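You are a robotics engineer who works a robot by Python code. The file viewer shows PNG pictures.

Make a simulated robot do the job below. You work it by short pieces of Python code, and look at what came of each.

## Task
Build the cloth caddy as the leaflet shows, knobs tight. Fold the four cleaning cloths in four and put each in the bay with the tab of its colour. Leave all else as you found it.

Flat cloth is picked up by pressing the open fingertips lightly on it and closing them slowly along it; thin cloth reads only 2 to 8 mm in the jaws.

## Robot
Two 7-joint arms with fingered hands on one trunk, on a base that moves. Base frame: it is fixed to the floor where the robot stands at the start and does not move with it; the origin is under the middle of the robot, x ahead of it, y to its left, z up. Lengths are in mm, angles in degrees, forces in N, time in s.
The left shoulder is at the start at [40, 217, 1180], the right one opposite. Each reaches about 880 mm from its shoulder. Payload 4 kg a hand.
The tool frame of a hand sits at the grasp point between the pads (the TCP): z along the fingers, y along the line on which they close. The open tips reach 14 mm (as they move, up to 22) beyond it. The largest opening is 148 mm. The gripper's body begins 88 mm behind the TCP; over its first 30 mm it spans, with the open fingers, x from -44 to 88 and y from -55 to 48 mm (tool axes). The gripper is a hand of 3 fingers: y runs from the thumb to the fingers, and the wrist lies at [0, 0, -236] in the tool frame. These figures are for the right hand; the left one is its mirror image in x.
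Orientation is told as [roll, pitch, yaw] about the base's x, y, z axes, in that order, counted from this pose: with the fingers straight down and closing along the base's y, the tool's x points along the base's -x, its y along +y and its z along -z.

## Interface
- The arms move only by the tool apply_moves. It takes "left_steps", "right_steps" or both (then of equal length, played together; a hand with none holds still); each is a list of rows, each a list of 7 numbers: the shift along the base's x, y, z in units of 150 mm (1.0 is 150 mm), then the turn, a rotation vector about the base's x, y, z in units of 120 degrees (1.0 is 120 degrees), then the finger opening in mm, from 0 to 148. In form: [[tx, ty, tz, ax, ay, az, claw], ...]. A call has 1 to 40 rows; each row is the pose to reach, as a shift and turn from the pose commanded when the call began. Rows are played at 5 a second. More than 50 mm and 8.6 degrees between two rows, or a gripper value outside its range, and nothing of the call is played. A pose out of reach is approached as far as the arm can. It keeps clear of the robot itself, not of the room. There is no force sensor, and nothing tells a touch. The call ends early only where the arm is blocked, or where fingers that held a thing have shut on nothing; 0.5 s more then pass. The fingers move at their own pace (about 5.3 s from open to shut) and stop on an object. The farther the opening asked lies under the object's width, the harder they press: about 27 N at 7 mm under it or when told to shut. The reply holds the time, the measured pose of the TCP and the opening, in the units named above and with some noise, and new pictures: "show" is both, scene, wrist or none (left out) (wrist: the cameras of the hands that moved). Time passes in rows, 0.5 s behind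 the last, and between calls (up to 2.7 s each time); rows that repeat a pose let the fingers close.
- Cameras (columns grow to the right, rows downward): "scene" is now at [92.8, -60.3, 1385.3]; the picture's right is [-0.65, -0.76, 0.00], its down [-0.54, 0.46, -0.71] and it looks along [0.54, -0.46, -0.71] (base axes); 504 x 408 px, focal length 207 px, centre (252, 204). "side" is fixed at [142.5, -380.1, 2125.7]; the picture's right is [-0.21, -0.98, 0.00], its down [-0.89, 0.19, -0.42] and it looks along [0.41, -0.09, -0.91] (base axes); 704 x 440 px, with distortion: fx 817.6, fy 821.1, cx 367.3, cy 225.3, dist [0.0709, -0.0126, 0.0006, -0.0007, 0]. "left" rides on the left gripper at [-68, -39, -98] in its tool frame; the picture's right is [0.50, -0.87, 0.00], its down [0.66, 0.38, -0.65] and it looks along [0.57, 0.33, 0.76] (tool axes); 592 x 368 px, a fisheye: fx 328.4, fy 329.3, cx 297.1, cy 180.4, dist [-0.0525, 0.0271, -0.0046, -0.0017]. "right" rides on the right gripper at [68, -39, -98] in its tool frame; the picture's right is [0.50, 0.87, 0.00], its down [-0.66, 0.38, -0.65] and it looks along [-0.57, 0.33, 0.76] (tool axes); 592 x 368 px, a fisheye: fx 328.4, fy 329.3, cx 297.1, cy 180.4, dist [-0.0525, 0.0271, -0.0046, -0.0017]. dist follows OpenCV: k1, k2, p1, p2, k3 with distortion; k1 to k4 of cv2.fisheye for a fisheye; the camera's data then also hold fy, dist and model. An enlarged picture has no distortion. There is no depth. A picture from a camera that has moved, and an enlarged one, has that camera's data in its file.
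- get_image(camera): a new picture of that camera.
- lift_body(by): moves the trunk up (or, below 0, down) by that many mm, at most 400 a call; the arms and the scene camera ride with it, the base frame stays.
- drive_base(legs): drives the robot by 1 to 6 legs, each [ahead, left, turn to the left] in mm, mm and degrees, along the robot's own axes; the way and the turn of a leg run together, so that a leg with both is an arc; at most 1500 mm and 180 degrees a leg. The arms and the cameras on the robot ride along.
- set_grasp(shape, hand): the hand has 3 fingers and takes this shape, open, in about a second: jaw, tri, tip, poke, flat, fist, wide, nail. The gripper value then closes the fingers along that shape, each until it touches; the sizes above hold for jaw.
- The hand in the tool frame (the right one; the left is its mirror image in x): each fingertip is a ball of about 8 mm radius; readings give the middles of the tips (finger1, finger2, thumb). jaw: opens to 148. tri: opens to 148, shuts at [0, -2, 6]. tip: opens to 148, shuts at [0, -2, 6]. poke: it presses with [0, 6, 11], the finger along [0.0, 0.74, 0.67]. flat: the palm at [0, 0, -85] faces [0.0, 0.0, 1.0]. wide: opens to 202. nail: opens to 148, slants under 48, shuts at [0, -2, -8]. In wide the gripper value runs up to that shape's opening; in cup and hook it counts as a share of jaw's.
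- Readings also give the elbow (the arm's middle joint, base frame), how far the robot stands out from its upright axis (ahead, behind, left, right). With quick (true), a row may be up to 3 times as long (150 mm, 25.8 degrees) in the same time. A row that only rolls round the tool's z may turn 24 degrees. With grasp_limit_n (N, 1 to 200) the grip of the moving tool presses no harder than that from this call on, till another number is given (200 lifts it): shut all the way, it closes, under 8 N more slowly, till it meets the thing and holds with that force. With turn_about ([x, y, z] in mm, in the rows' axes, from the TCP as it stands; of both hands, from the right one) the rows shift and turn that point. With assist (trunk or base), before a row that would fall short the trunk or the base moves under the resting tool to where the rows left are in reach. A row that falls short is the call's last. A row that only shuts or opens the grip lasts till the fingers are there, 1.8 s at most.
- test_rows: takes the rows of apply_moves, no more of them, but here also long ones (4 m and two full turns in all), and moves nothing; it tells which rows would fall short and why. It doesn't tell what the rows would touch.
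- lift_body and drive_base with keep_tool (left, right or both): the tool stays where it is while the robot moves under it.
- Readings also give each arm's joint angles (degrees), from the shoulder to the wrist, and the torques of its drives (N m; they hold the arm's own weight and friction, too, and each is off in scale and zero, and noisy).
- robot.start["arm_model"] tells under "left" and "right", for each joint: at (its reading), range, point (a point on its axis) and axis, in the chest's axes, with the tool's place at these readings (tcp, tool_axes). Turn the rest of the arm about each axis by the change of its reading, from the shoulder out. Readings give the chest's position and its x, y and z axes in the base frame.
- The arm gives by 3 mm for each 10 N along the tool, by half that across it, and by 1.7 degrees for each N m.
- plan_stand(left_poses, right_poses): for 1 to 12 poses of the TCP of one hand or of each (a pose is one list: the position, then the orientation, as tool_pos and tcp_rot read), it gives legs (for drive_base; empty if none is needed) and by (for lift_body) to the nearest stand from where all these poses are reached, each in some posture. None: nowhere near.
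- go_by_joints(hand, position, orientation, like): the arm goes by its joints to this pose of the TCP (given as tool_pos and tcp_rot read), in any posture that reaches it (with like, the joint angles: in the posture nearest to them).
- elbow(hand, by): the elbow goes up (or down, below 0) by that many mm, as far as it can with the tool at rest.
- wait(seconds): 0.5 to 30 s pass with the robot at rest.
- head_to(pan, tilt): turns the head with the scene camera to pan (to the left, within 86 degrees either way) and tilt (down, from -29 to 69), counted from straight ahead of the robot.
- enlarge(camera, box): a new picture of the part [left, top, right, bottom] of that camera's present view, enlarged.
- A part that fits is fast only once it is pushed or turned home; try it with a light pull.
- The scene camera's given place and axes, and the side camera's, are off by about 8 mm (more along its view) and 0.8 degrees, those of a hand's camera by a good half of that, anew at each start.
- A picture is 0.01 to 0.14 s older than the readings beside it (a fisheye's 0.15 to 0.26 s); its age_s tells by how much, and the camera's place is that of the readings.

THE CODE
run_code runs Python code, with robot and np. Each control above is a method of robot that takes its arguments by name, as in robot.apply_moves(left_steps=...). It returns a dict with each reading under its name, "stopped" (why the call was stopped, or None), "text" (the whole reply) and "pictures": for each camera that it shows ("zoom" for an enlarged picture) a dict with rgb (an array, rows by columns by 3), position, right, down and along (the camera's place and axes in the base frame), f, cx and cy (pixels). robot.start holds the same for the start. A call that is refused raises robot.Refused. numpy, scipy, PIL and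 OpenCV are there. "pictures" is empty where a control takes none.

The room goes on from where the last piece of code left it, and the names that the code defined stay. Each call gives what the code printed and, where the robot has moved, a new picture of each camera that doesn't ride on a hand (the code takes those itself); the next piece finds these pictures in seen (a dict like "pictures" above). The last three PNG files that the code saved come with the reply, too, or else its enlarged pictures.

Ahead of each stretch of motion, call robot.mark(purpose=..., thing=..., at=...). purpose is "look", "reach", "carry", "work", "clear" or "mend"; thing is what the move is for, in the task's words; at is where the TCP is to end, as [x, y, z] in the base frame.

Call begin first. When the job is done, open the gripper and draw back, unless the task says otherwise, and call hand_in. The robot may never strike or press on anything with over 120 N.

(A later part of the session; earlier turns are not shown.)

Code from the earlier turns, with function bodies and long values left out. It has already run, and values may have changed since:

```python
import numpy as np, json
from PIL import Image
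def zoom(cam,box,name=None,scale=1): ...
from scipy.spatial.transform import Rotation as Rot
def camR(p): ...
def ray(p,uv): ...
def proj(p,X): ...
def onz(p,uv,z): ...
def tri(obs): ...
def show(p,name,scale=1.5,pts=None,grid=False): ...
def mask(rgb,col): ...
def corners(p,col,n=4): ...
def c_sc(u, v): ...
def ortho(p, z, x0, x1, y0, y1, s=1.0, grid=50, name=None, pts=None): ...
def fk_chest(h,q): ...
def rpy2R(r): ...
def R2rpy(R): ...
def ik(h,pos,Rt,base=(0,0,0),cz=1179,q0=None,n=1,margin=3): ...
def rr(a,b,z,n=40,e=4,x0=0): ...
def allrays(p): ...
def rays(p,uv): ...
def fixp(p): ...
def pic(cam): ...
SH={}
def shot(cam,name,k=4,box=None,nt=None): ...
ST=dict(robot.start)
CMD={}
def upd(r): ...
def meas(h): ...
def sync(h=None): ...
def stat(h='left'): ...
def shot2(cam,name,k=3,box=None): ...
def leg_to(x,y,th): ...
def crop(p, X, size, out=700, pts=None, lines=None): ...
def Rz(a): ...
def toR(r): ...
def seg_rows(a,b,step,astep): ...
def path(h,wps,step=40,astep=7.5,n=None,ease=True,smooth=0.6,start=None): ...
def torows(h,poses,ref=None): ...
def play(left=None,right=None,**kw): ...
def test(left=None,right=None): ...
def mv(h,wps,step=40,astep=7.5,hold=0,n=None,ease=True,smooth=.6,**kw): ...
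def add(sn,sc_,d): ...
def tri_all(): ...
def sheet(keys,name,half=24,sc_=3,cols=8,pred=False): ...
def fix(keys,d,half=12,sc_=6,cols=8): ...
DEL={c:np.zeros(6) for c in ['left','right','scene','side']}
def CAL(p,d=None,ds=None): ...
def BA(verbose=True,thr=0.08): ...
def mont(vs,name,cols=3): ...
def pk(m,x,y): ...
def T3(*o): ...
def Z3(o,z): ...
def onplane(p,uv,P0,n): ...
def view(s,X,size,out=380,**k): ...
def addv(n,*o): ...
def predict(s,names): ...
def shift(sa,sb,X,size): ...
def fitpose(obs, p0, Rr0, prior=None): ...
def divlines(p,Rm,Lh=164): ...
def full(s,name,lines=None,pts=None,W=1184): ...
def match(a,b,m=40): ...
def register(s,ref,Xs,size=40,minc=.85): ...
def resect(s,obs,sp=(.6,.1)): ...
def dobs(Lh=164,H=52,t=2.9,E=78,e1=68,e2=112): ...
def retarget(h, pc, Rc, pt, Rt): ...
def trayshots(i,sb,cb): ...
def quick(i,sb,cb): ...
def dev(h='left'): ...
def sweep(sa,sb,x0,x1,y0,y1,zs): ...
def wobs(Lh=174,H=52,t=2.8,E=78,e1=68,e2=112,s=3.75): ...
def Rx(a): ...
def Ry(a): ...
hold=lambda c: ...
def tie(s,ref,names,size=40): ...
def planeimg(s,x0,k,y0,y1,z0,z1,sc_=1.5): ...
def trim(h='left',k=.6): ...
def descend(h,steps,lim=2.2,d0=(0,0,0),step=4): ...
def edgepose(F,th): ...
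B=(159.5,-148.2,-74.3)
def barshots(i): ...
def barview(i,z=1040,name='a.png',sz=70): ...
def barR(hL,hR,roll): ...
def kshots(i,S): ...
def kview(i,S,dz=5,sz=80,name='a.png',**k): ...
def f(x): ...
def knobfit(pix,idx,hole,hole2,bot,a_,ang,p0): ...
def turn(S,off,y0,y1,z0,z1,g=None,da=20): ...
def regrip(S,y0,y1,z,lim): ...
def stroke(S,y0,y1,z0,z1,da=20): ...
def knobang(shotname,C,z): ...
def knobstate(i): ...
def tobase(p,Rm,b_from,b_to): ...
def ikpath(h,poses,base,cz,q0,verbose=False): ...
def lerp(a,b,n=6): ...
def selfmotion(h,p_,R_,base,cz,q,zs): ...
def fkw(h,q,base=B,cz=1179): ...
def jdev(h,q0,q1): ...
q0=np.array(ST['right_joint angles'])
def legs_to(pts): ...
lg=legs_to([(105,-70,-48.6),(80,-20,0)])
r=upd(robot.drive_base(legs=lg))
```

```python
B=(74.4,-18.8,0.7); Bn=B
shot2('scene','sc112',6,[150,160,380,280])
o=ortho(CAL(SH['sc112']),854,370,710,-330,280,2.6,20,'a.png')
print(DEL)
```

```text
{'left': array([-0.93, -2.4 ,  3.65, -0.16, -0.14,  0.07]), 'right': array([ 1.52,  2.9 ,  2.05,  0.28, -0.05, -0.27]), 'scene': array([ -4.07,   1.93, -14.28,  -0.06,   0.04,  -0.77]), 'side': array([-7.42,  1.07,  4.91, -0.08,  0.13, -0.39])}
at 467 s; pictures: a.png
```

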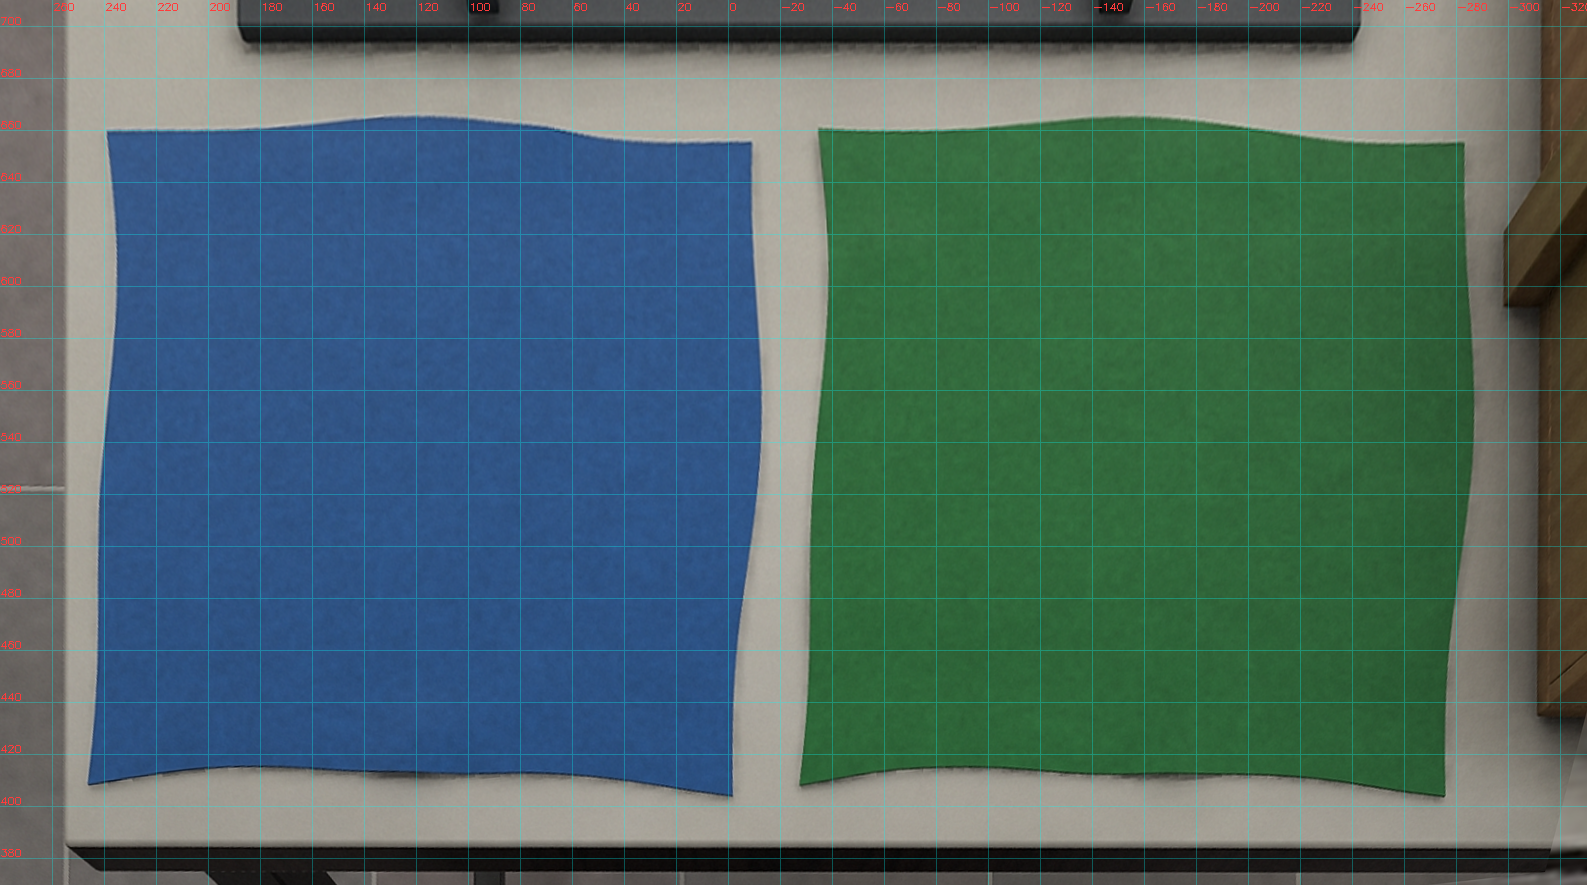

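```python
def both(L,R,step=40,astep=7.5,n=None,smooth=.6,hold=0,**kw):
    a=path('left',L,step,astep,n,True,smooth); b=path('right',R,step,astep,n,True,smooth); N=max(len(a),len(b))
    if n is None: a=path('left',L,step,astep,N,True,smooth); b=path('right',R,step,astep,N,True,smooth)
    r=play(left=a+[a[-1]]*hold,right=b+[b[-1]]*hold,**kw); stat('left'); stat('right'); return r
robot.mark(purpose='reach',thing='blue cloth (near corners)',at=[439,215,868])
PL=np.array([439,215,0.]); PR=np.array([436,26,0.]); Z=np.array([0,0,1.])
both([(PL+Z*990,toR(105),50),(PL+Z*910,toR(105),50,30),(PL+Z*872,toR(105),50,14)],[((450,-60,1040),toR(62),70),(PR+Z*920,toR(75),50,35),(PR+Z*872,toR(75),50,14)],grasp_limit_n=20)
dev('left'); dev('right'); print(ST['left_elbow'],ST['right_elbow'],ST['chest position'])
shot2('left','L113',2); shot2('right','R113',2); full('L113','b.png',W=888); full('R113','c.png',W=888)
```

```text
left t 471.6 pos [439.0, 214.9, 872.0] rot [-0.1, 0.2, 104.9] w 50.5 q [93.2, 52.1, -109.0, 132.0, -127.1, 91.1, 68.0] stopped None
right t 471.6 pos [435.3, 27.1, 871.9] rot [0.0, 0.2, 74.8] w 50.0 q [77.5, 7.8, -89.3, 113.2, -140.3, 115.4, 82.4] stopped None
dev [ 0.  -0.1  0. ] [-0.2 -0.1 -0.1] tq [12.82, -0.92, 4.96, 1.1, -0.03, 0.1, 0.04]
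dev [-0.7  1.1 -0.1] [-0.2  0.1 -0.2] tq [19.16, -0.79, 7.94, 0.91, -0.13, 0.03, 0.25]
[358.0, 474.0, 1180.0] [477.0, -249.0, 1097.0] [82.1, -15.5, 1175.2]
at 472 s; pictures: scene, side, b.png, c.png
```

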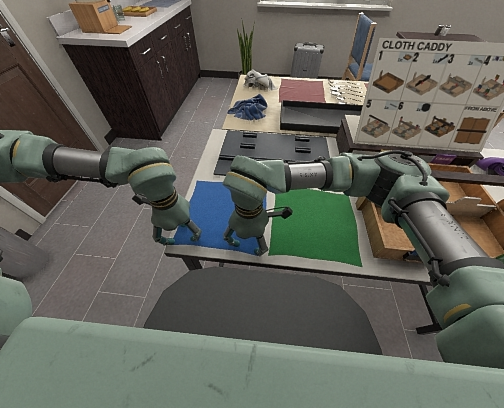

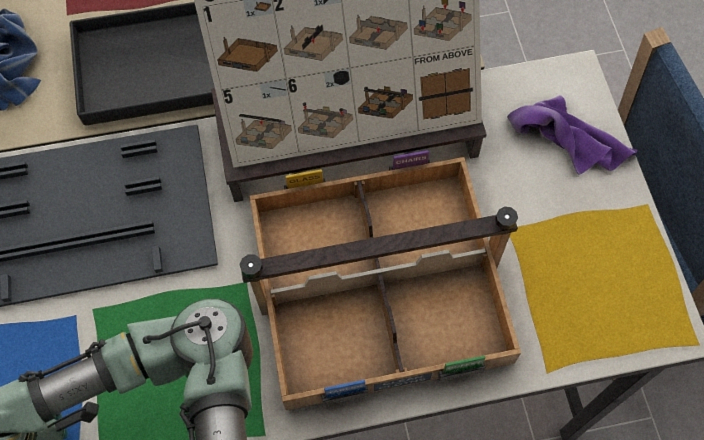

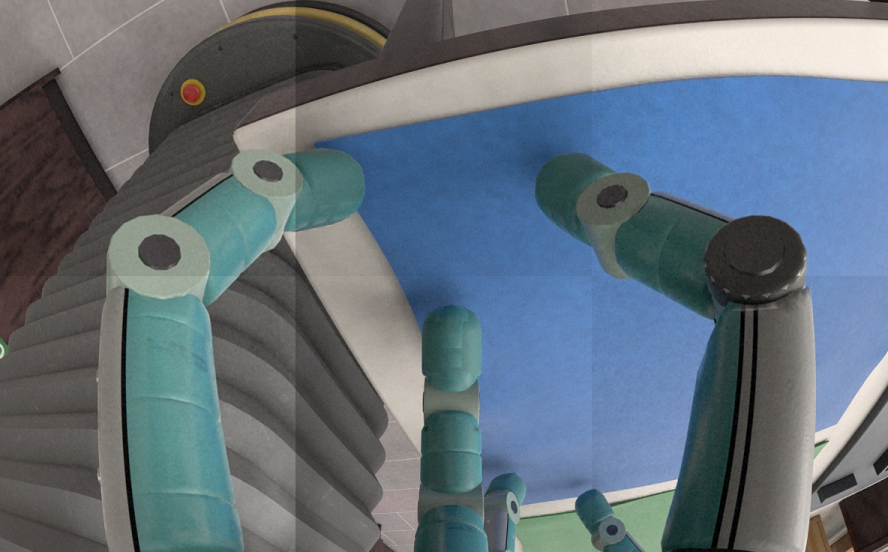

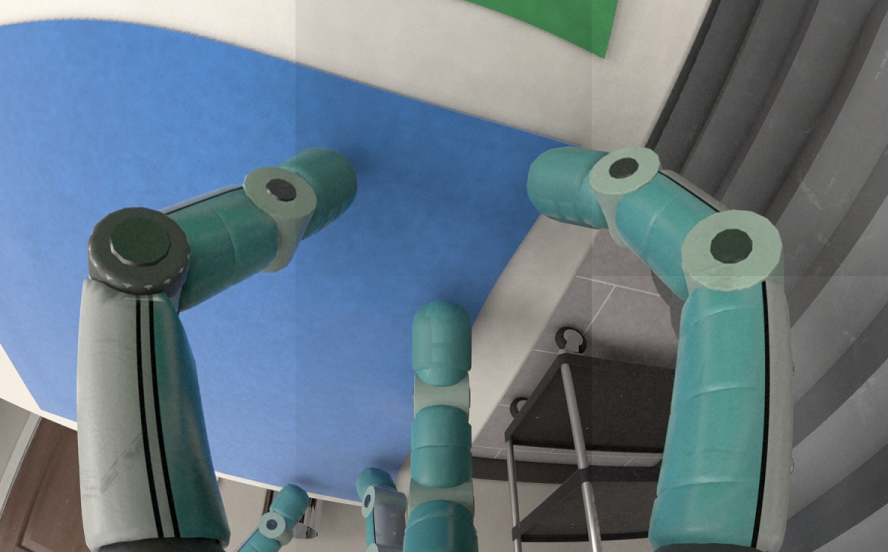

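```python
def setz(dz,hs=('left','right'),n=2):
    a={h:[[CMD[h][0]+Z*dz[h]*(i+1)/n,CMD[h][1],CMD[h][2]] for i in range(n)] for h in hs}; play(**a); return {h:dev(h) for h in hs}
d_=setz({'left':-4.5,'right':-4.5}); print(ST['left_tool_pos'],ST['right_tool_pos'])
```

```text
dev [-0.6  0.   0.3] [-0.1 -0.2 -0.1] tq [11.91, -0.2, 5.22, 1.07, -0.1, -0.06, -0.04]
dev [-0.5  1.   0.3] [-0.2  0.1 -0.2] tq [19.01, -0.94, 7.97, 1.28, -0.13, 0.0, 0.18]
[438.4, 215.0, 867.8] [435.5, 27.0, 867.8]
at 473 s; pictures: scene, side
```

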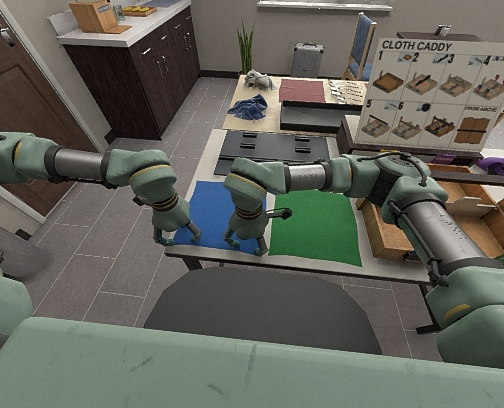

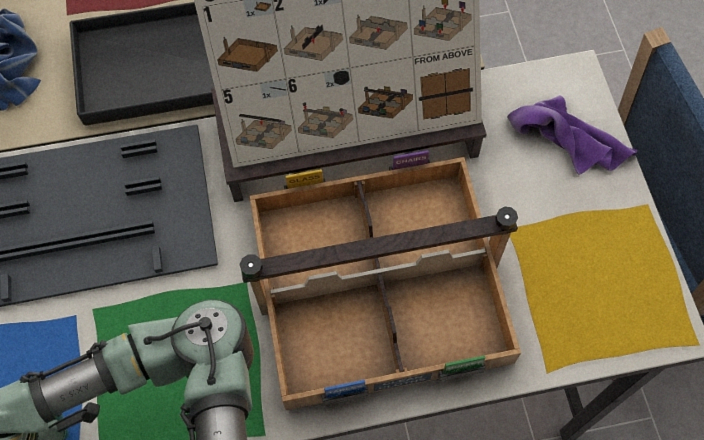

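```python
d_=setz({'left':-2.5,'right':-2.5},n=1); print(ST['left_tool_pos'],ST['right_tool_pos'],ST['left_fingertips'],ST['right_fingertips'])
shot2('left','L114',2); shot2('right','R114',2)
mont([view('L114',PL+Z*854,110,600,up=[0,0,1]),view('R114',PR+Z*854,110,600,up=[0,0,1])],'a.png',2)
```

```text
dev [-0.4  0.   1.4] [-0.1 -0.1 -0.1] tq [10.9, -0.61, 4.68, 0.54, -0.06, -0.11, -0.08]
dev [-0.6  1.7  0.6] [-0.2  0.1 -0.2] tq [17.93, -0.8, 7.2, 0.68, -0.19, 0.03, 0.15]
[438.6, 215.0, 866.4] [435.4, 27.7, 865.6] [[-29.4, 16.1, 6.1], [28.3, 15.6, 6.5], [-0.4, -33.3, 6.6]] [[29.1, 17.3, 6.1], [-28.6, 16.0, 5.8], [-0.3, -33.6, 5.9]]
at 473 s; pictures: scene, side, a.png
```

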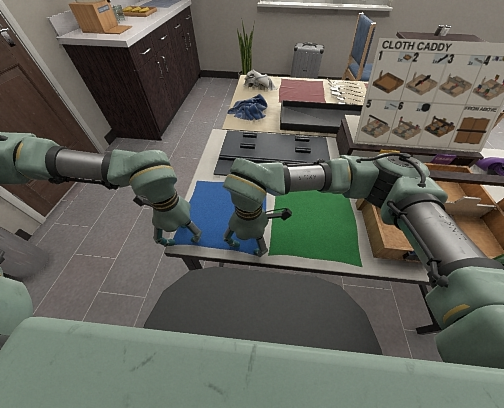

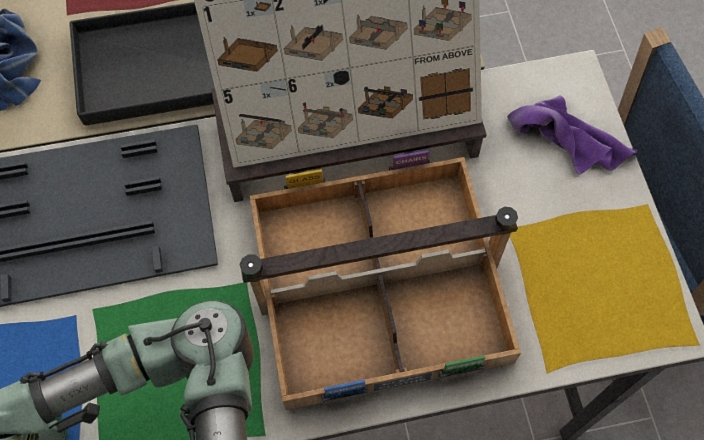

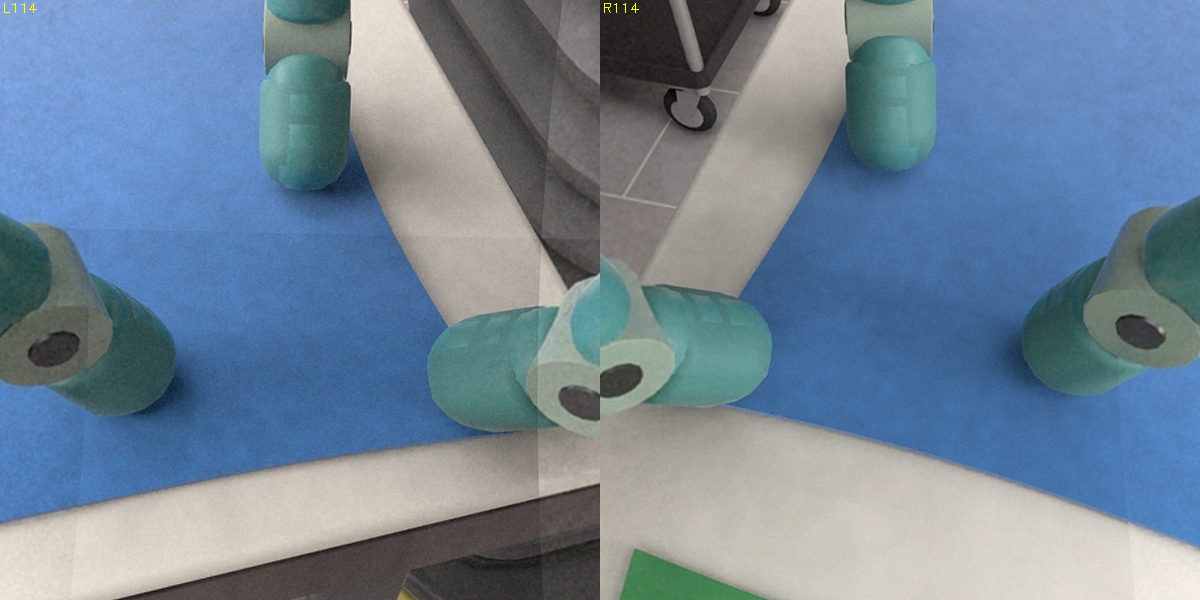

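```python
def pinch(sh,w0=50,dw=5,dz=None,hold=1,lim=20):
    ws=list(np.arange(w0-dw,0,-dw))+[0.]; a={}
    for h,s in sh.items():
        P,Rr,_=CMD[h]; P=P+Z*(dz or {}).get(h,0)
        a[h]=[[P+np.r_[s,0]*(1-w/w0),Rr,float(w)] for w in ws]; a[h]+=[a[h][-1]]*hold
    play(grasp_limit_n=lim,**a)
    for h in sh: stat(h); dev(h); print(ST[h+'_fingertips'])
robot.mark(purpose='work',thing='blue cloth (first fold)',at=[640,215,875])
pinch({'left':(8,-15),'right':(8,15)},dz={'left':-.2,'right':-1.1})
shot2('left','L115',2); shot2('right','R115',2); shot2('scene','sc115',6,[150,160,380,280])
mont([view('L115',CMD['left'][0]-Z*8,130,600,up=[0,0,1]),view('R115',CMD['right'][0]-Z*8,130,600,up=[0,0,1]),view('sc115',[480,120,860],330,600,up=[0,0,1])],'a.png',3)
```

```text
left t 476.2 pos [445.9, 199.9, 867.9] rot [-0.1, 0.1, 105.0] w 0.5 q [92.0, 49.1, -108.2, 130.1, -127.2, 91.1, 69.3] stopped None
dev [-1.1 -0.1  3.1] [-0.1 -0.1  0. ] tq [10.49, -0.71, 4.55, -0.06, -0.5, -0.6, -0.05]
[[-5.9, 0.9, 8.6], [4.8, 1.9, 8.0], [0.7, -16.9, 6.2]]
right t 476.2 pos [443.3, 42.4, 867.5] rot [-0.1, 0.1, 74.8] w 0.0 q [77.3, 5.7, -89.7, 109.1, -140.3, 114.4, 81.1] stopped None
dev [-0.7  1.4  3.6] [-0.1 -0.1 -0.2] tq [16.85, -1.45, 5.88, 0.52, 0.02, 0.09, 0.21]
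[[5.9, 3.7, 8.4], [-7.2, 3.5, 8.7], [-0.4, -6.2, 7.9]]
at 477 s; pictures: scene, side, a.png
```

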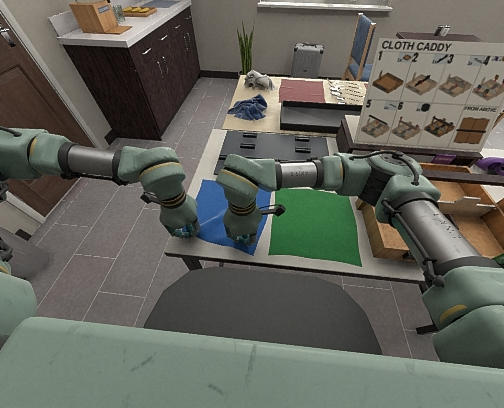

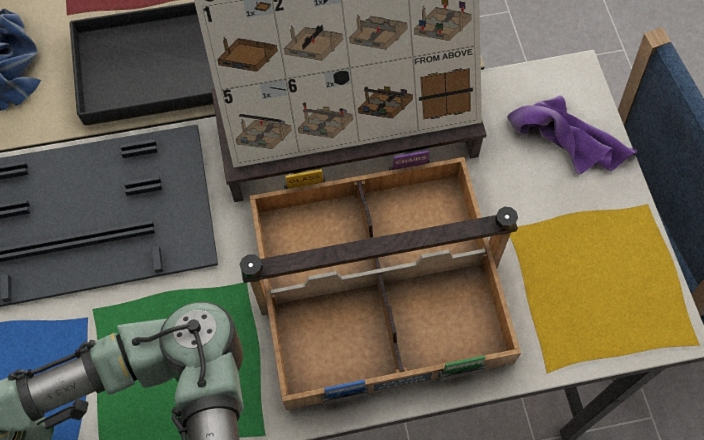

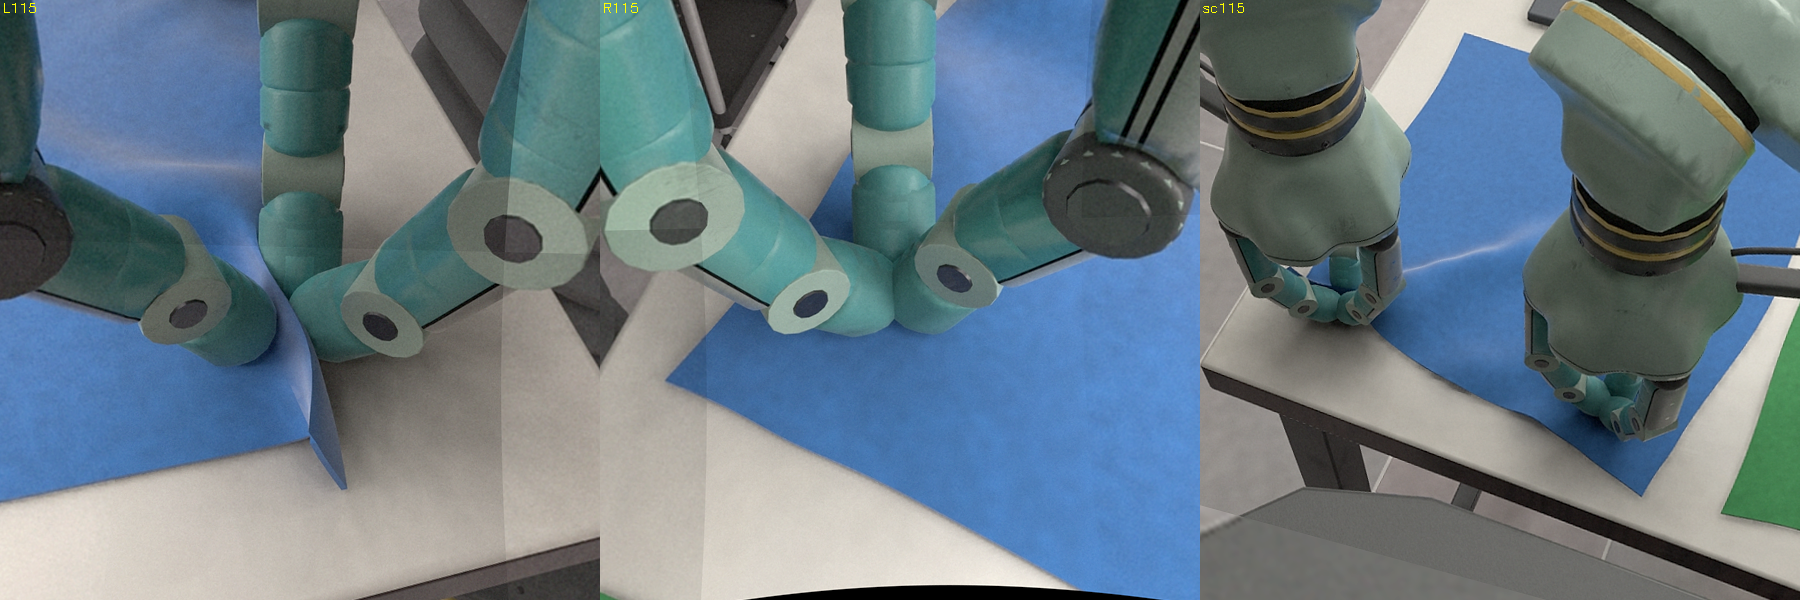

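```python
shot2('left','L116',4)
mont([view('L116',CMD['left'][0]-Z*0,75,800,up=[0,0,1]),view('sc115',CMD['left'][0]-Z*0,110,800,up=[0,0,1])],'a.png',2)
o=ortho(CAL(SH['sc115']),853,370,710,-80,280,2.6,20,'b.png')
full('R115','c.png',W=888)
```

```text
at 477 s; pictures: a.png, b.png, c.png
```

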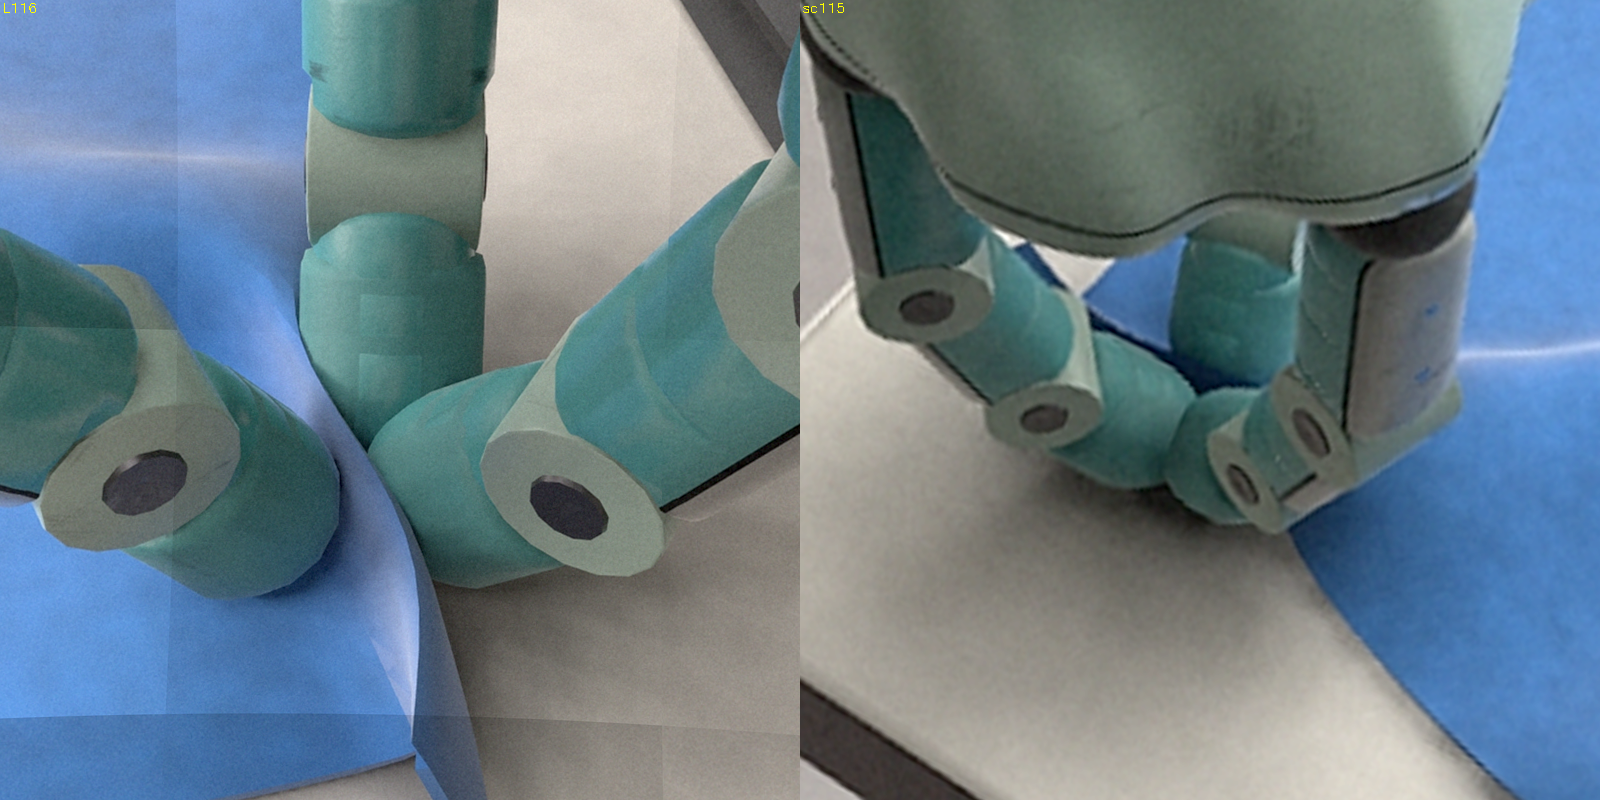

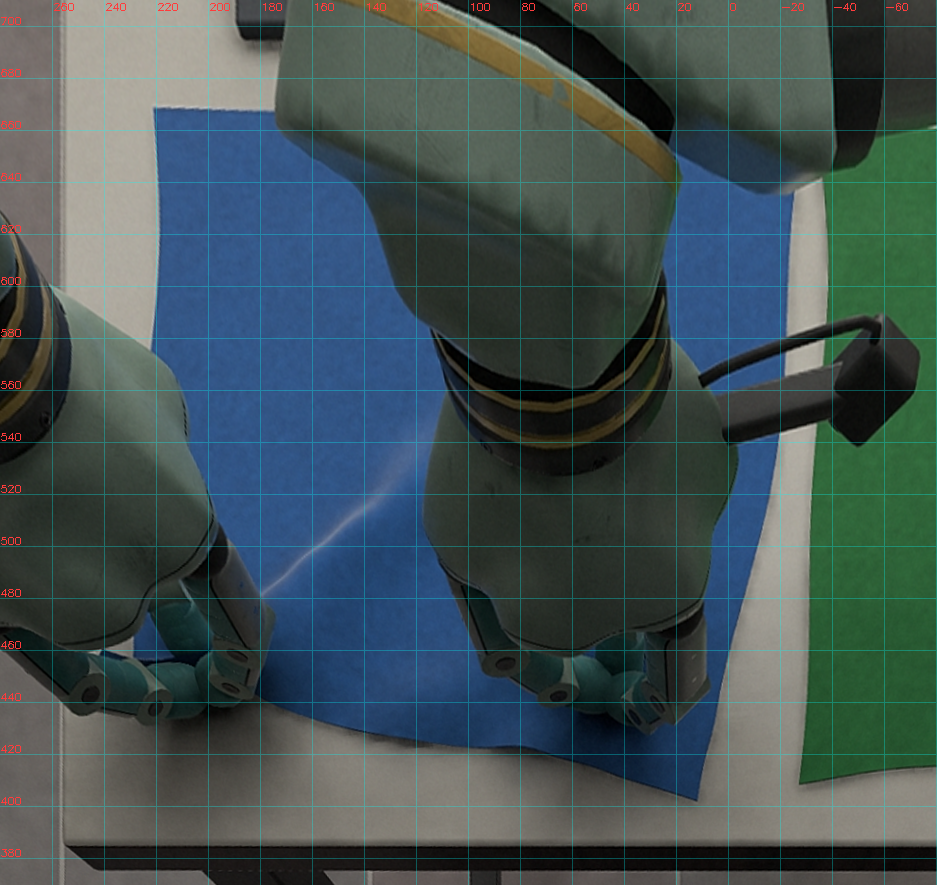

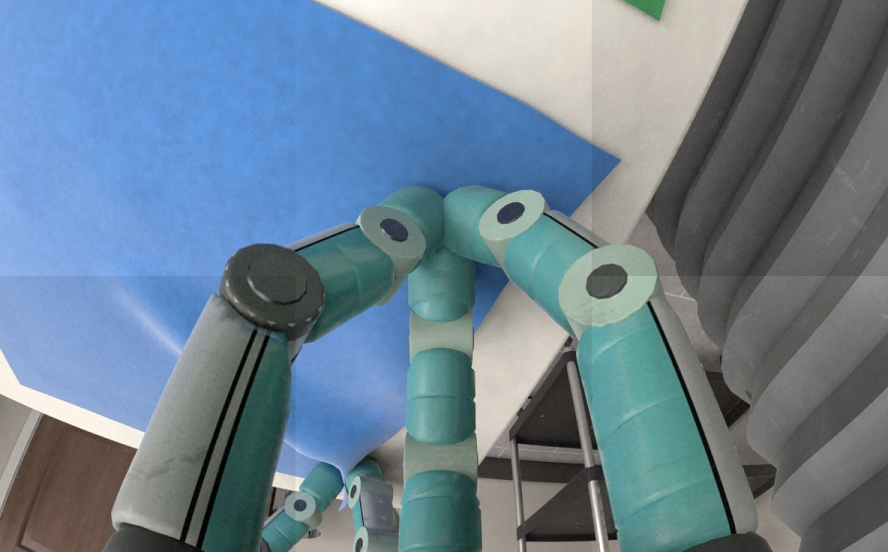

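```python
robot.mark(purpose='mend',thing='blue cloth (right near corner)',at=[425,37,864])
P=CMD['right'][0].copy(); T=np.array([425,36.6,0.])
play(right=[[P+Z*9,toR(75),0.]]+[[P+(T-P*[1,1,0])*k+Z*10,toR(74),60*k] for k in (.2,.4,.6,.8,1)]+[[T+Z*871,toR(74),60.]]*3+[[T+Z*867,toR(74),60.],[T+Z*863.8,toR(74),60.]]); stat('right'); dev('right')
shot2('right','R117',2)
pinch({'right':(19,-5)},w0=60)
shot2('left','L118',2); shot2('right','R118',2); shot2('scene','sc118',6,[150,160,380,280])
mont([view('R117',T+Z*856,130,600,up=[0,0,1]),view('R118',CMD['right'][0]-Z*8,130,600,up=[0,0,1]),view('sc118',[480,120,860],330,600,up=[0,0,1])],'a.png',3)
```

```text
right t 479.1 pos [424.1, 38.2, 864.9] rot [0.2, 0.0, 74.1] w 60.5 q [76.4, 6.0, -89.9, 113.2, -141.4, 115.2, 85.1] stopped None
dev [-0.9  1.6  1.1] [0.1 0.2 0.1] tq [18.44, -0.62, 7.17, 0.84, -0.23, -0.05, 0.3]
right t 482.4 pos [443.6, 32.7, 863.7] rot [0.1, 0.0, 74.0] w 11.0 q [76.9, 7.3, -89.8, 110.5, -140.3, 113.9, 81.9] stopped None
dev [-0.4  1.1 -0.1] [0.  0.1 0. ] tq [19.88, -1.12, 7.74, 0.89, -0.17, 0.07, 0.21]
[[5.2, 2.6, 3.2], [-4.7, 1.8, 3.8], [-0.1, -12.1, 3.8]]
at 482 s; pictures: scene, side, a.png
```

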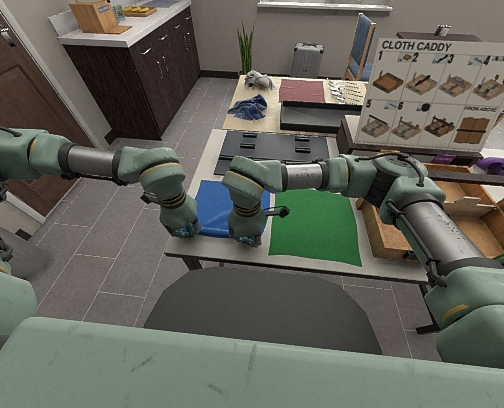

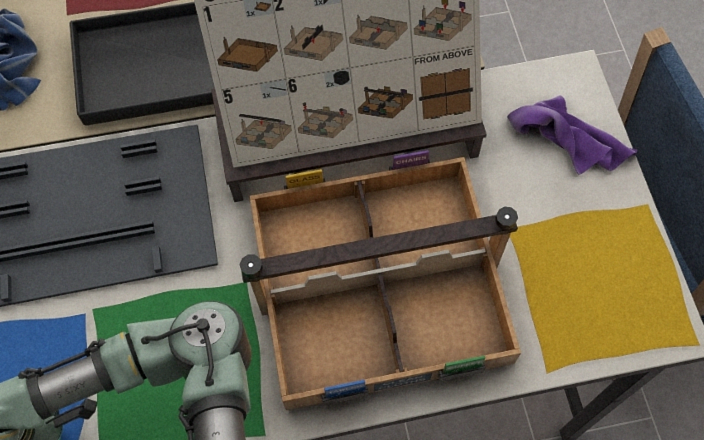

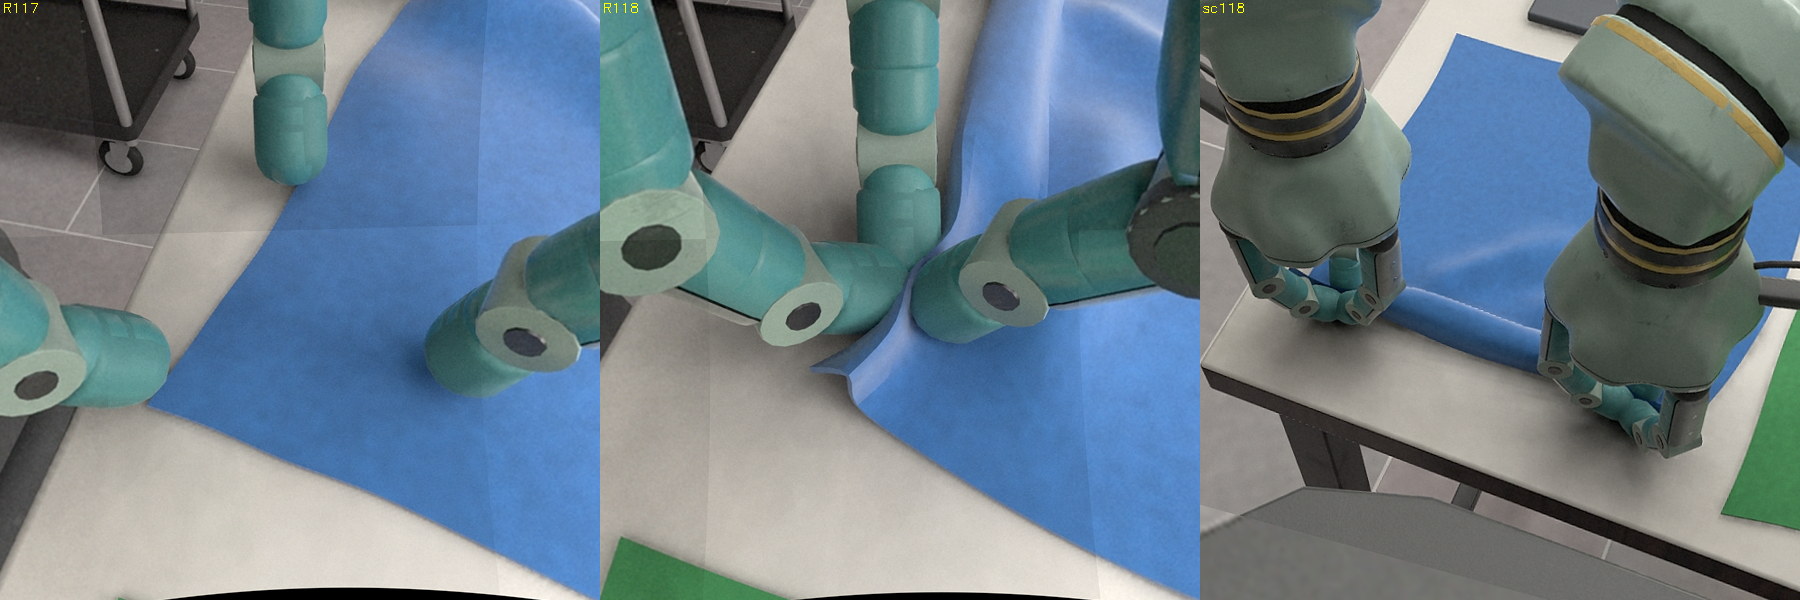

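```python
shot2('side','sd118',4,[0,280,200,440])
a=ortho(CAL(SH['sc118']),853,400,710,-80,280,2.4,20); b=ortho(CAL(SH['sd118']),853,400,710,-80,100,2.4,20)
Image.fromarray(np.hstack([a,b])).save('b.png')
a=ortho(CAL(SH['L118']),862,400,520,150,280,5,20); b=ortho(CAL(SH['R118']),862,400,520,-40,90,5,20)
Image.fromarray(np.hstack([a,b])).save('c.png')
```

```text
at 482 s; pictures: b.png, c.png
```

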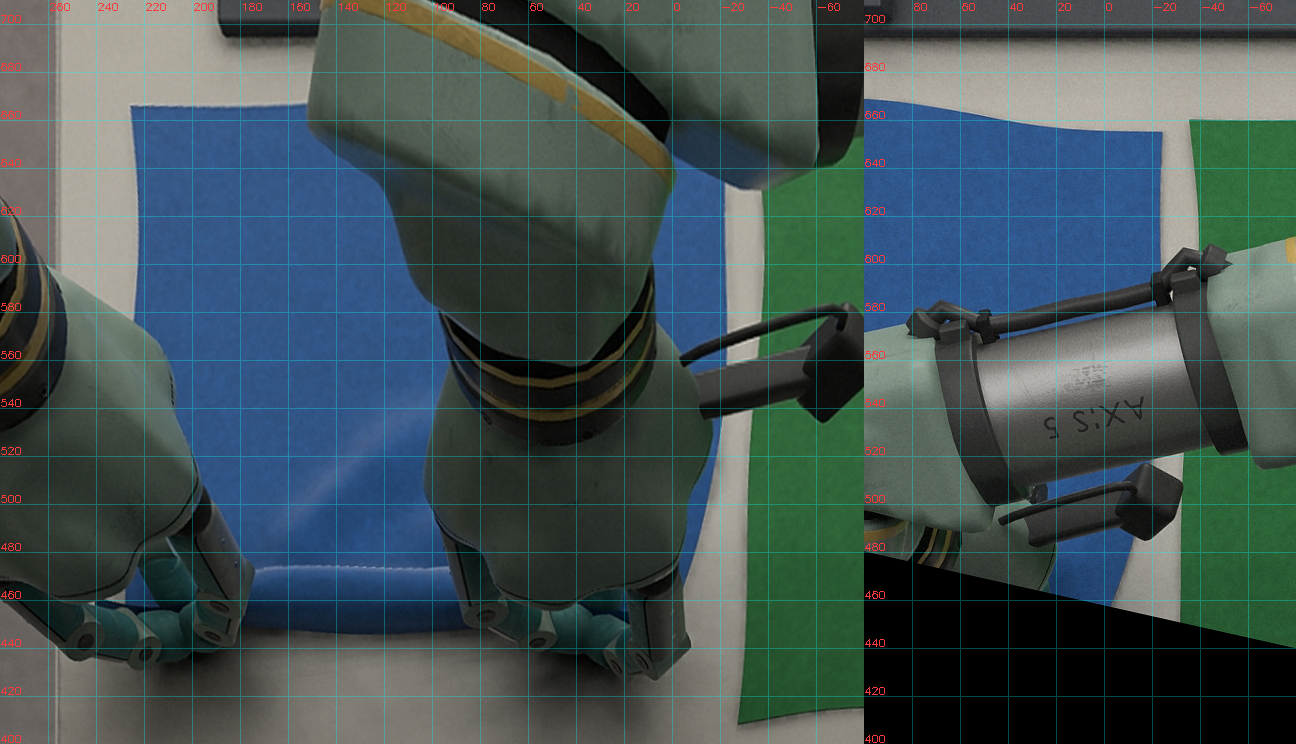

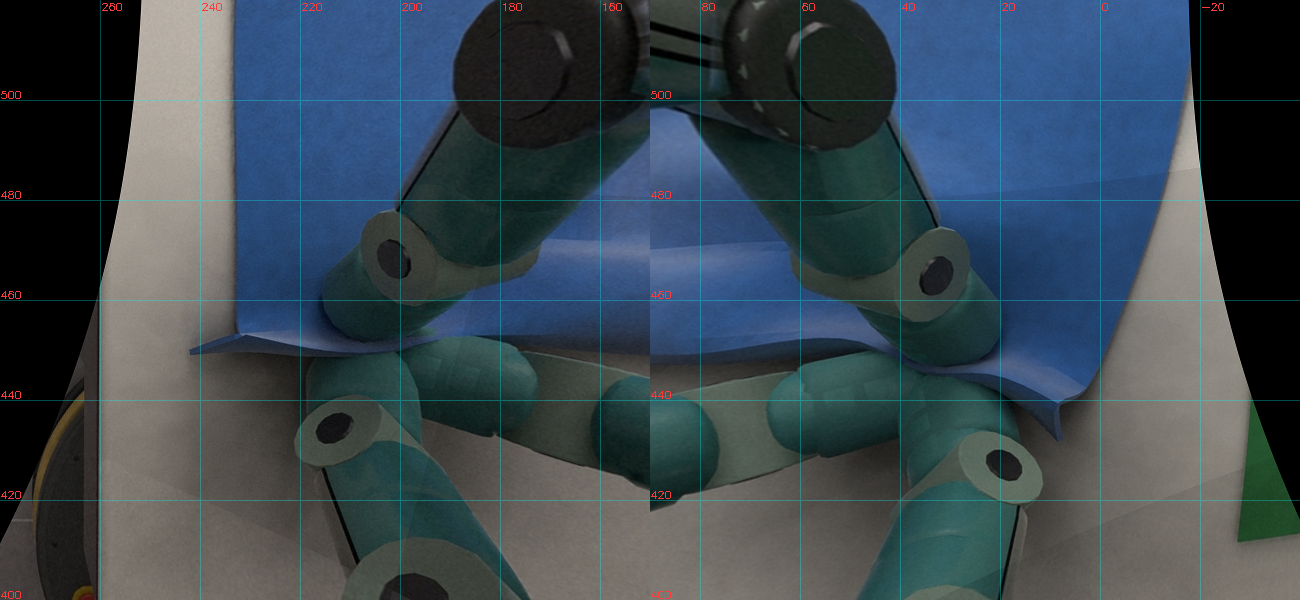

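```python
robot.mark(purpose='work',thing='blue cloth (first fold)',at=[626,189,880])
def arc(h,P1,yaw0,yaw1,H=78,z0=867,prof=((.085,.32),(.25,.74),(.5,1),(.76,.8),(.93,.42)),step=None):
    P0=CMD[h][0]; P1=np.array(P1,float); w=[]
    for s,k in prof:
        p=P0+(P1-P0)*s; p[2]=z0+H*k; w.append((p,toR(yaw0+(yaw1-yaw0)*s),None))
    return w+[(P1,toR(yaw1),None)]
both(arc('left',(624,189,881),105,102),arc('right',(611,10,881),74,84),step=13)
dev('left'); dev('right'); print(ST['right_elbow'])
shot2('left','L119',2); shot2('right','R119',2); shot2('scene','sc119',6,[150,140,380,280])
mont([view('L119',CMD['left'][0]-Z*15,190,600,up=[0,0,1]),view('R119',CMD['right'][0]-Z*15,190,600,up=[0,0,1]),view('sc119',[580,110,860],360,600,up=[0,0,1])],'a.png',3)
o=ortho(CAL(SH['sc119']),856,470,710,-80,280,2.6,20,'b.png')
```

```text
left t 487.2 pos [623.5, 188.4, 880.8] rot [0.0, 0.2, 102.3] w 0.0 q [93.5, 34.0, -106.6, 88.5, -113.2, 89.5, 38.8] stopped None
right t 487.2 pos [611.6, 11.9, 880.8] rot [0.1, 0.2, 84.0] w 11.0 q [83.4, 6.4, -90.2, 75.6, -129.9, 106.0, 42.6] stopped None
dev [-0.5 -0.6 -0.2] [-0.2 -0.   0.3] tq [17.36, 1.67, 5.15, -0.61, -0.56, 0.29, 0.08]
dev [ 0.6  1.9 -0.2] [-0.2  0.1 -0. ] tq [22.16, 0.77, 6.55, 0.27, -0.43, 0.33, 0.23]
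[484.0, -239.0, 1135.0]
at 487 s; pictures: scene, side, a.png, b.png
```

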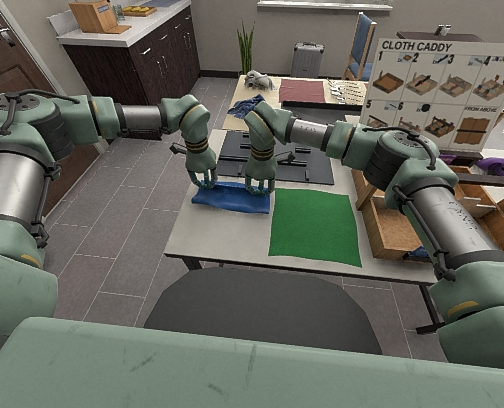

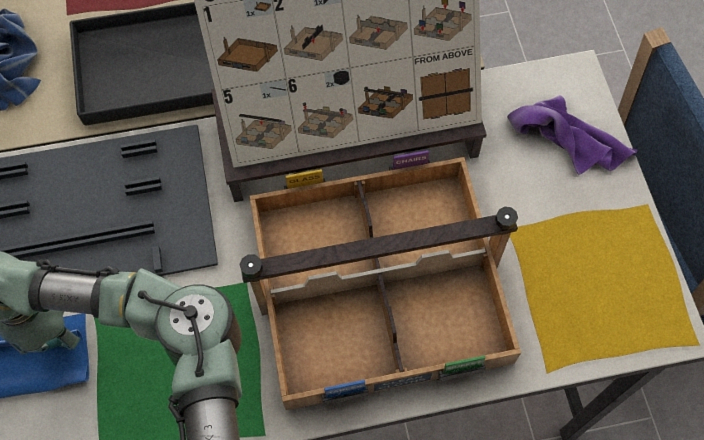

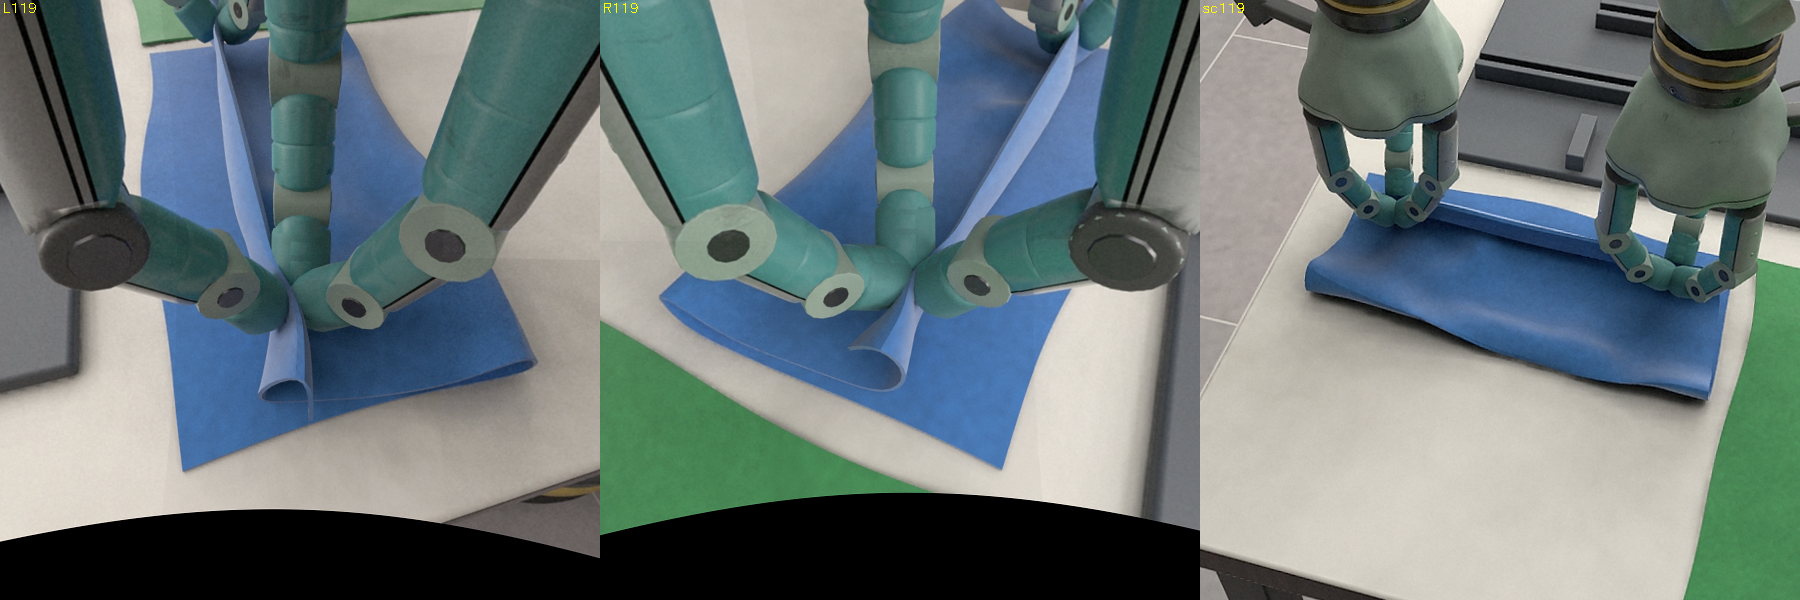

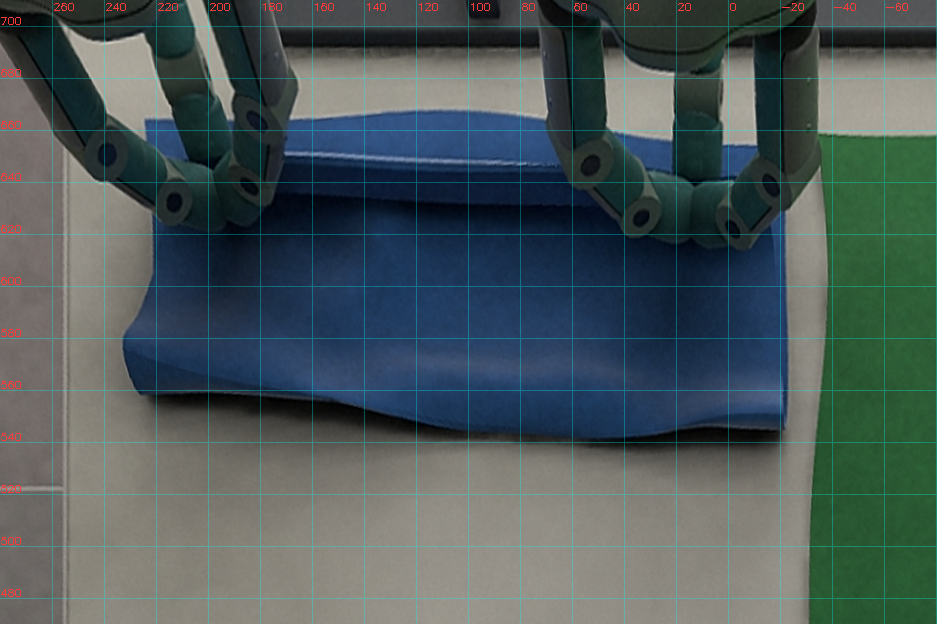

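```python
PLc=CMD['left'][0].copy(); PRc=CMD['right'][0].copy()
both([(PLc+[-8,0,6],None,None),(PLc+[-16,0,0],None,None)],[(PRc+[-7,0,6],None,None),(PRc+[-13,0,0],None,None)],step=6)
robot.mark(purpose='clear',thing='blue cloth',at=[620,189,930])
PLc=CMD['left'][0].copy(); PRc=CMD['right'][0].copy()
play(left=[[PLc,CMD['left'][1],20.],[PLc+[2,0,0],CMD['left'][1],36.]],right=[[PRc,CMD['right'][1],20.],[PRc+[2,0,0],CMD['right'][1],36.]])
shot2('left','L120',2); shot2('right','R120',2)
both([(PLc+[18,0,10],None,50),(PLc+[22,0,50],None,60)],[(PRc+[18,0,10],None,50),(PRc+[22,0,50],None,60)],step=12)
shot2('left','L121',2); shot2('right','R121',2); shot2('scene','sc121',6,[150,140,380,280])
mont([view('L120',PLc-Z*15,190,600,up=[0,0,1]),view('R120',PRc-Z*15,190,600,up=[0,0,1]),view('sc121',[580,110,860],360,600,up=[0,0,1]),view('L121',PLc-Z*15,190,600,up=[0,0,1]),view('R121',PRc-Z*15,190,600,up=[0,0,1])],'a.png',3)
o=ortho(CAL(SH['sc121']),856,470,710,-80,280,2.6,20,'b.png')
```

```text
left t 488.8 pos [608.4, 187.7, 880.7] rot [0.0, 0.2, 102.3] w 0.0 q [93.6, 35.6, -106.6, 92.7, -114.3, 89.5, 41.7] stopped None
right t 488.8 pos [598.9, 11.3, 880.9] rot [0.1, 0.2, 83.9] w 11.0 q [83.2, 7.3, -90.1, 79.4, -130.4, 106.4, 45.2] stopped None
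left t 492.5 pos [629.5, 188.9, 931.0] rot [0.1, 0.2, 101.8] w 58.5 q [98.8, 33.9, -106.1, 87.7, -110.7, 94.5, 34.7] stopped None
right t 492.5 pos [620.5, 11.1, 930.5] rot [0.1, 0.2, 83.8] w 58.5 q [88.9, 6.0, -89.6, 74.0, -126.7, 109.5, 39.6] stopped None
at 492 s; pictures: scene, side, a.png, b.png
```

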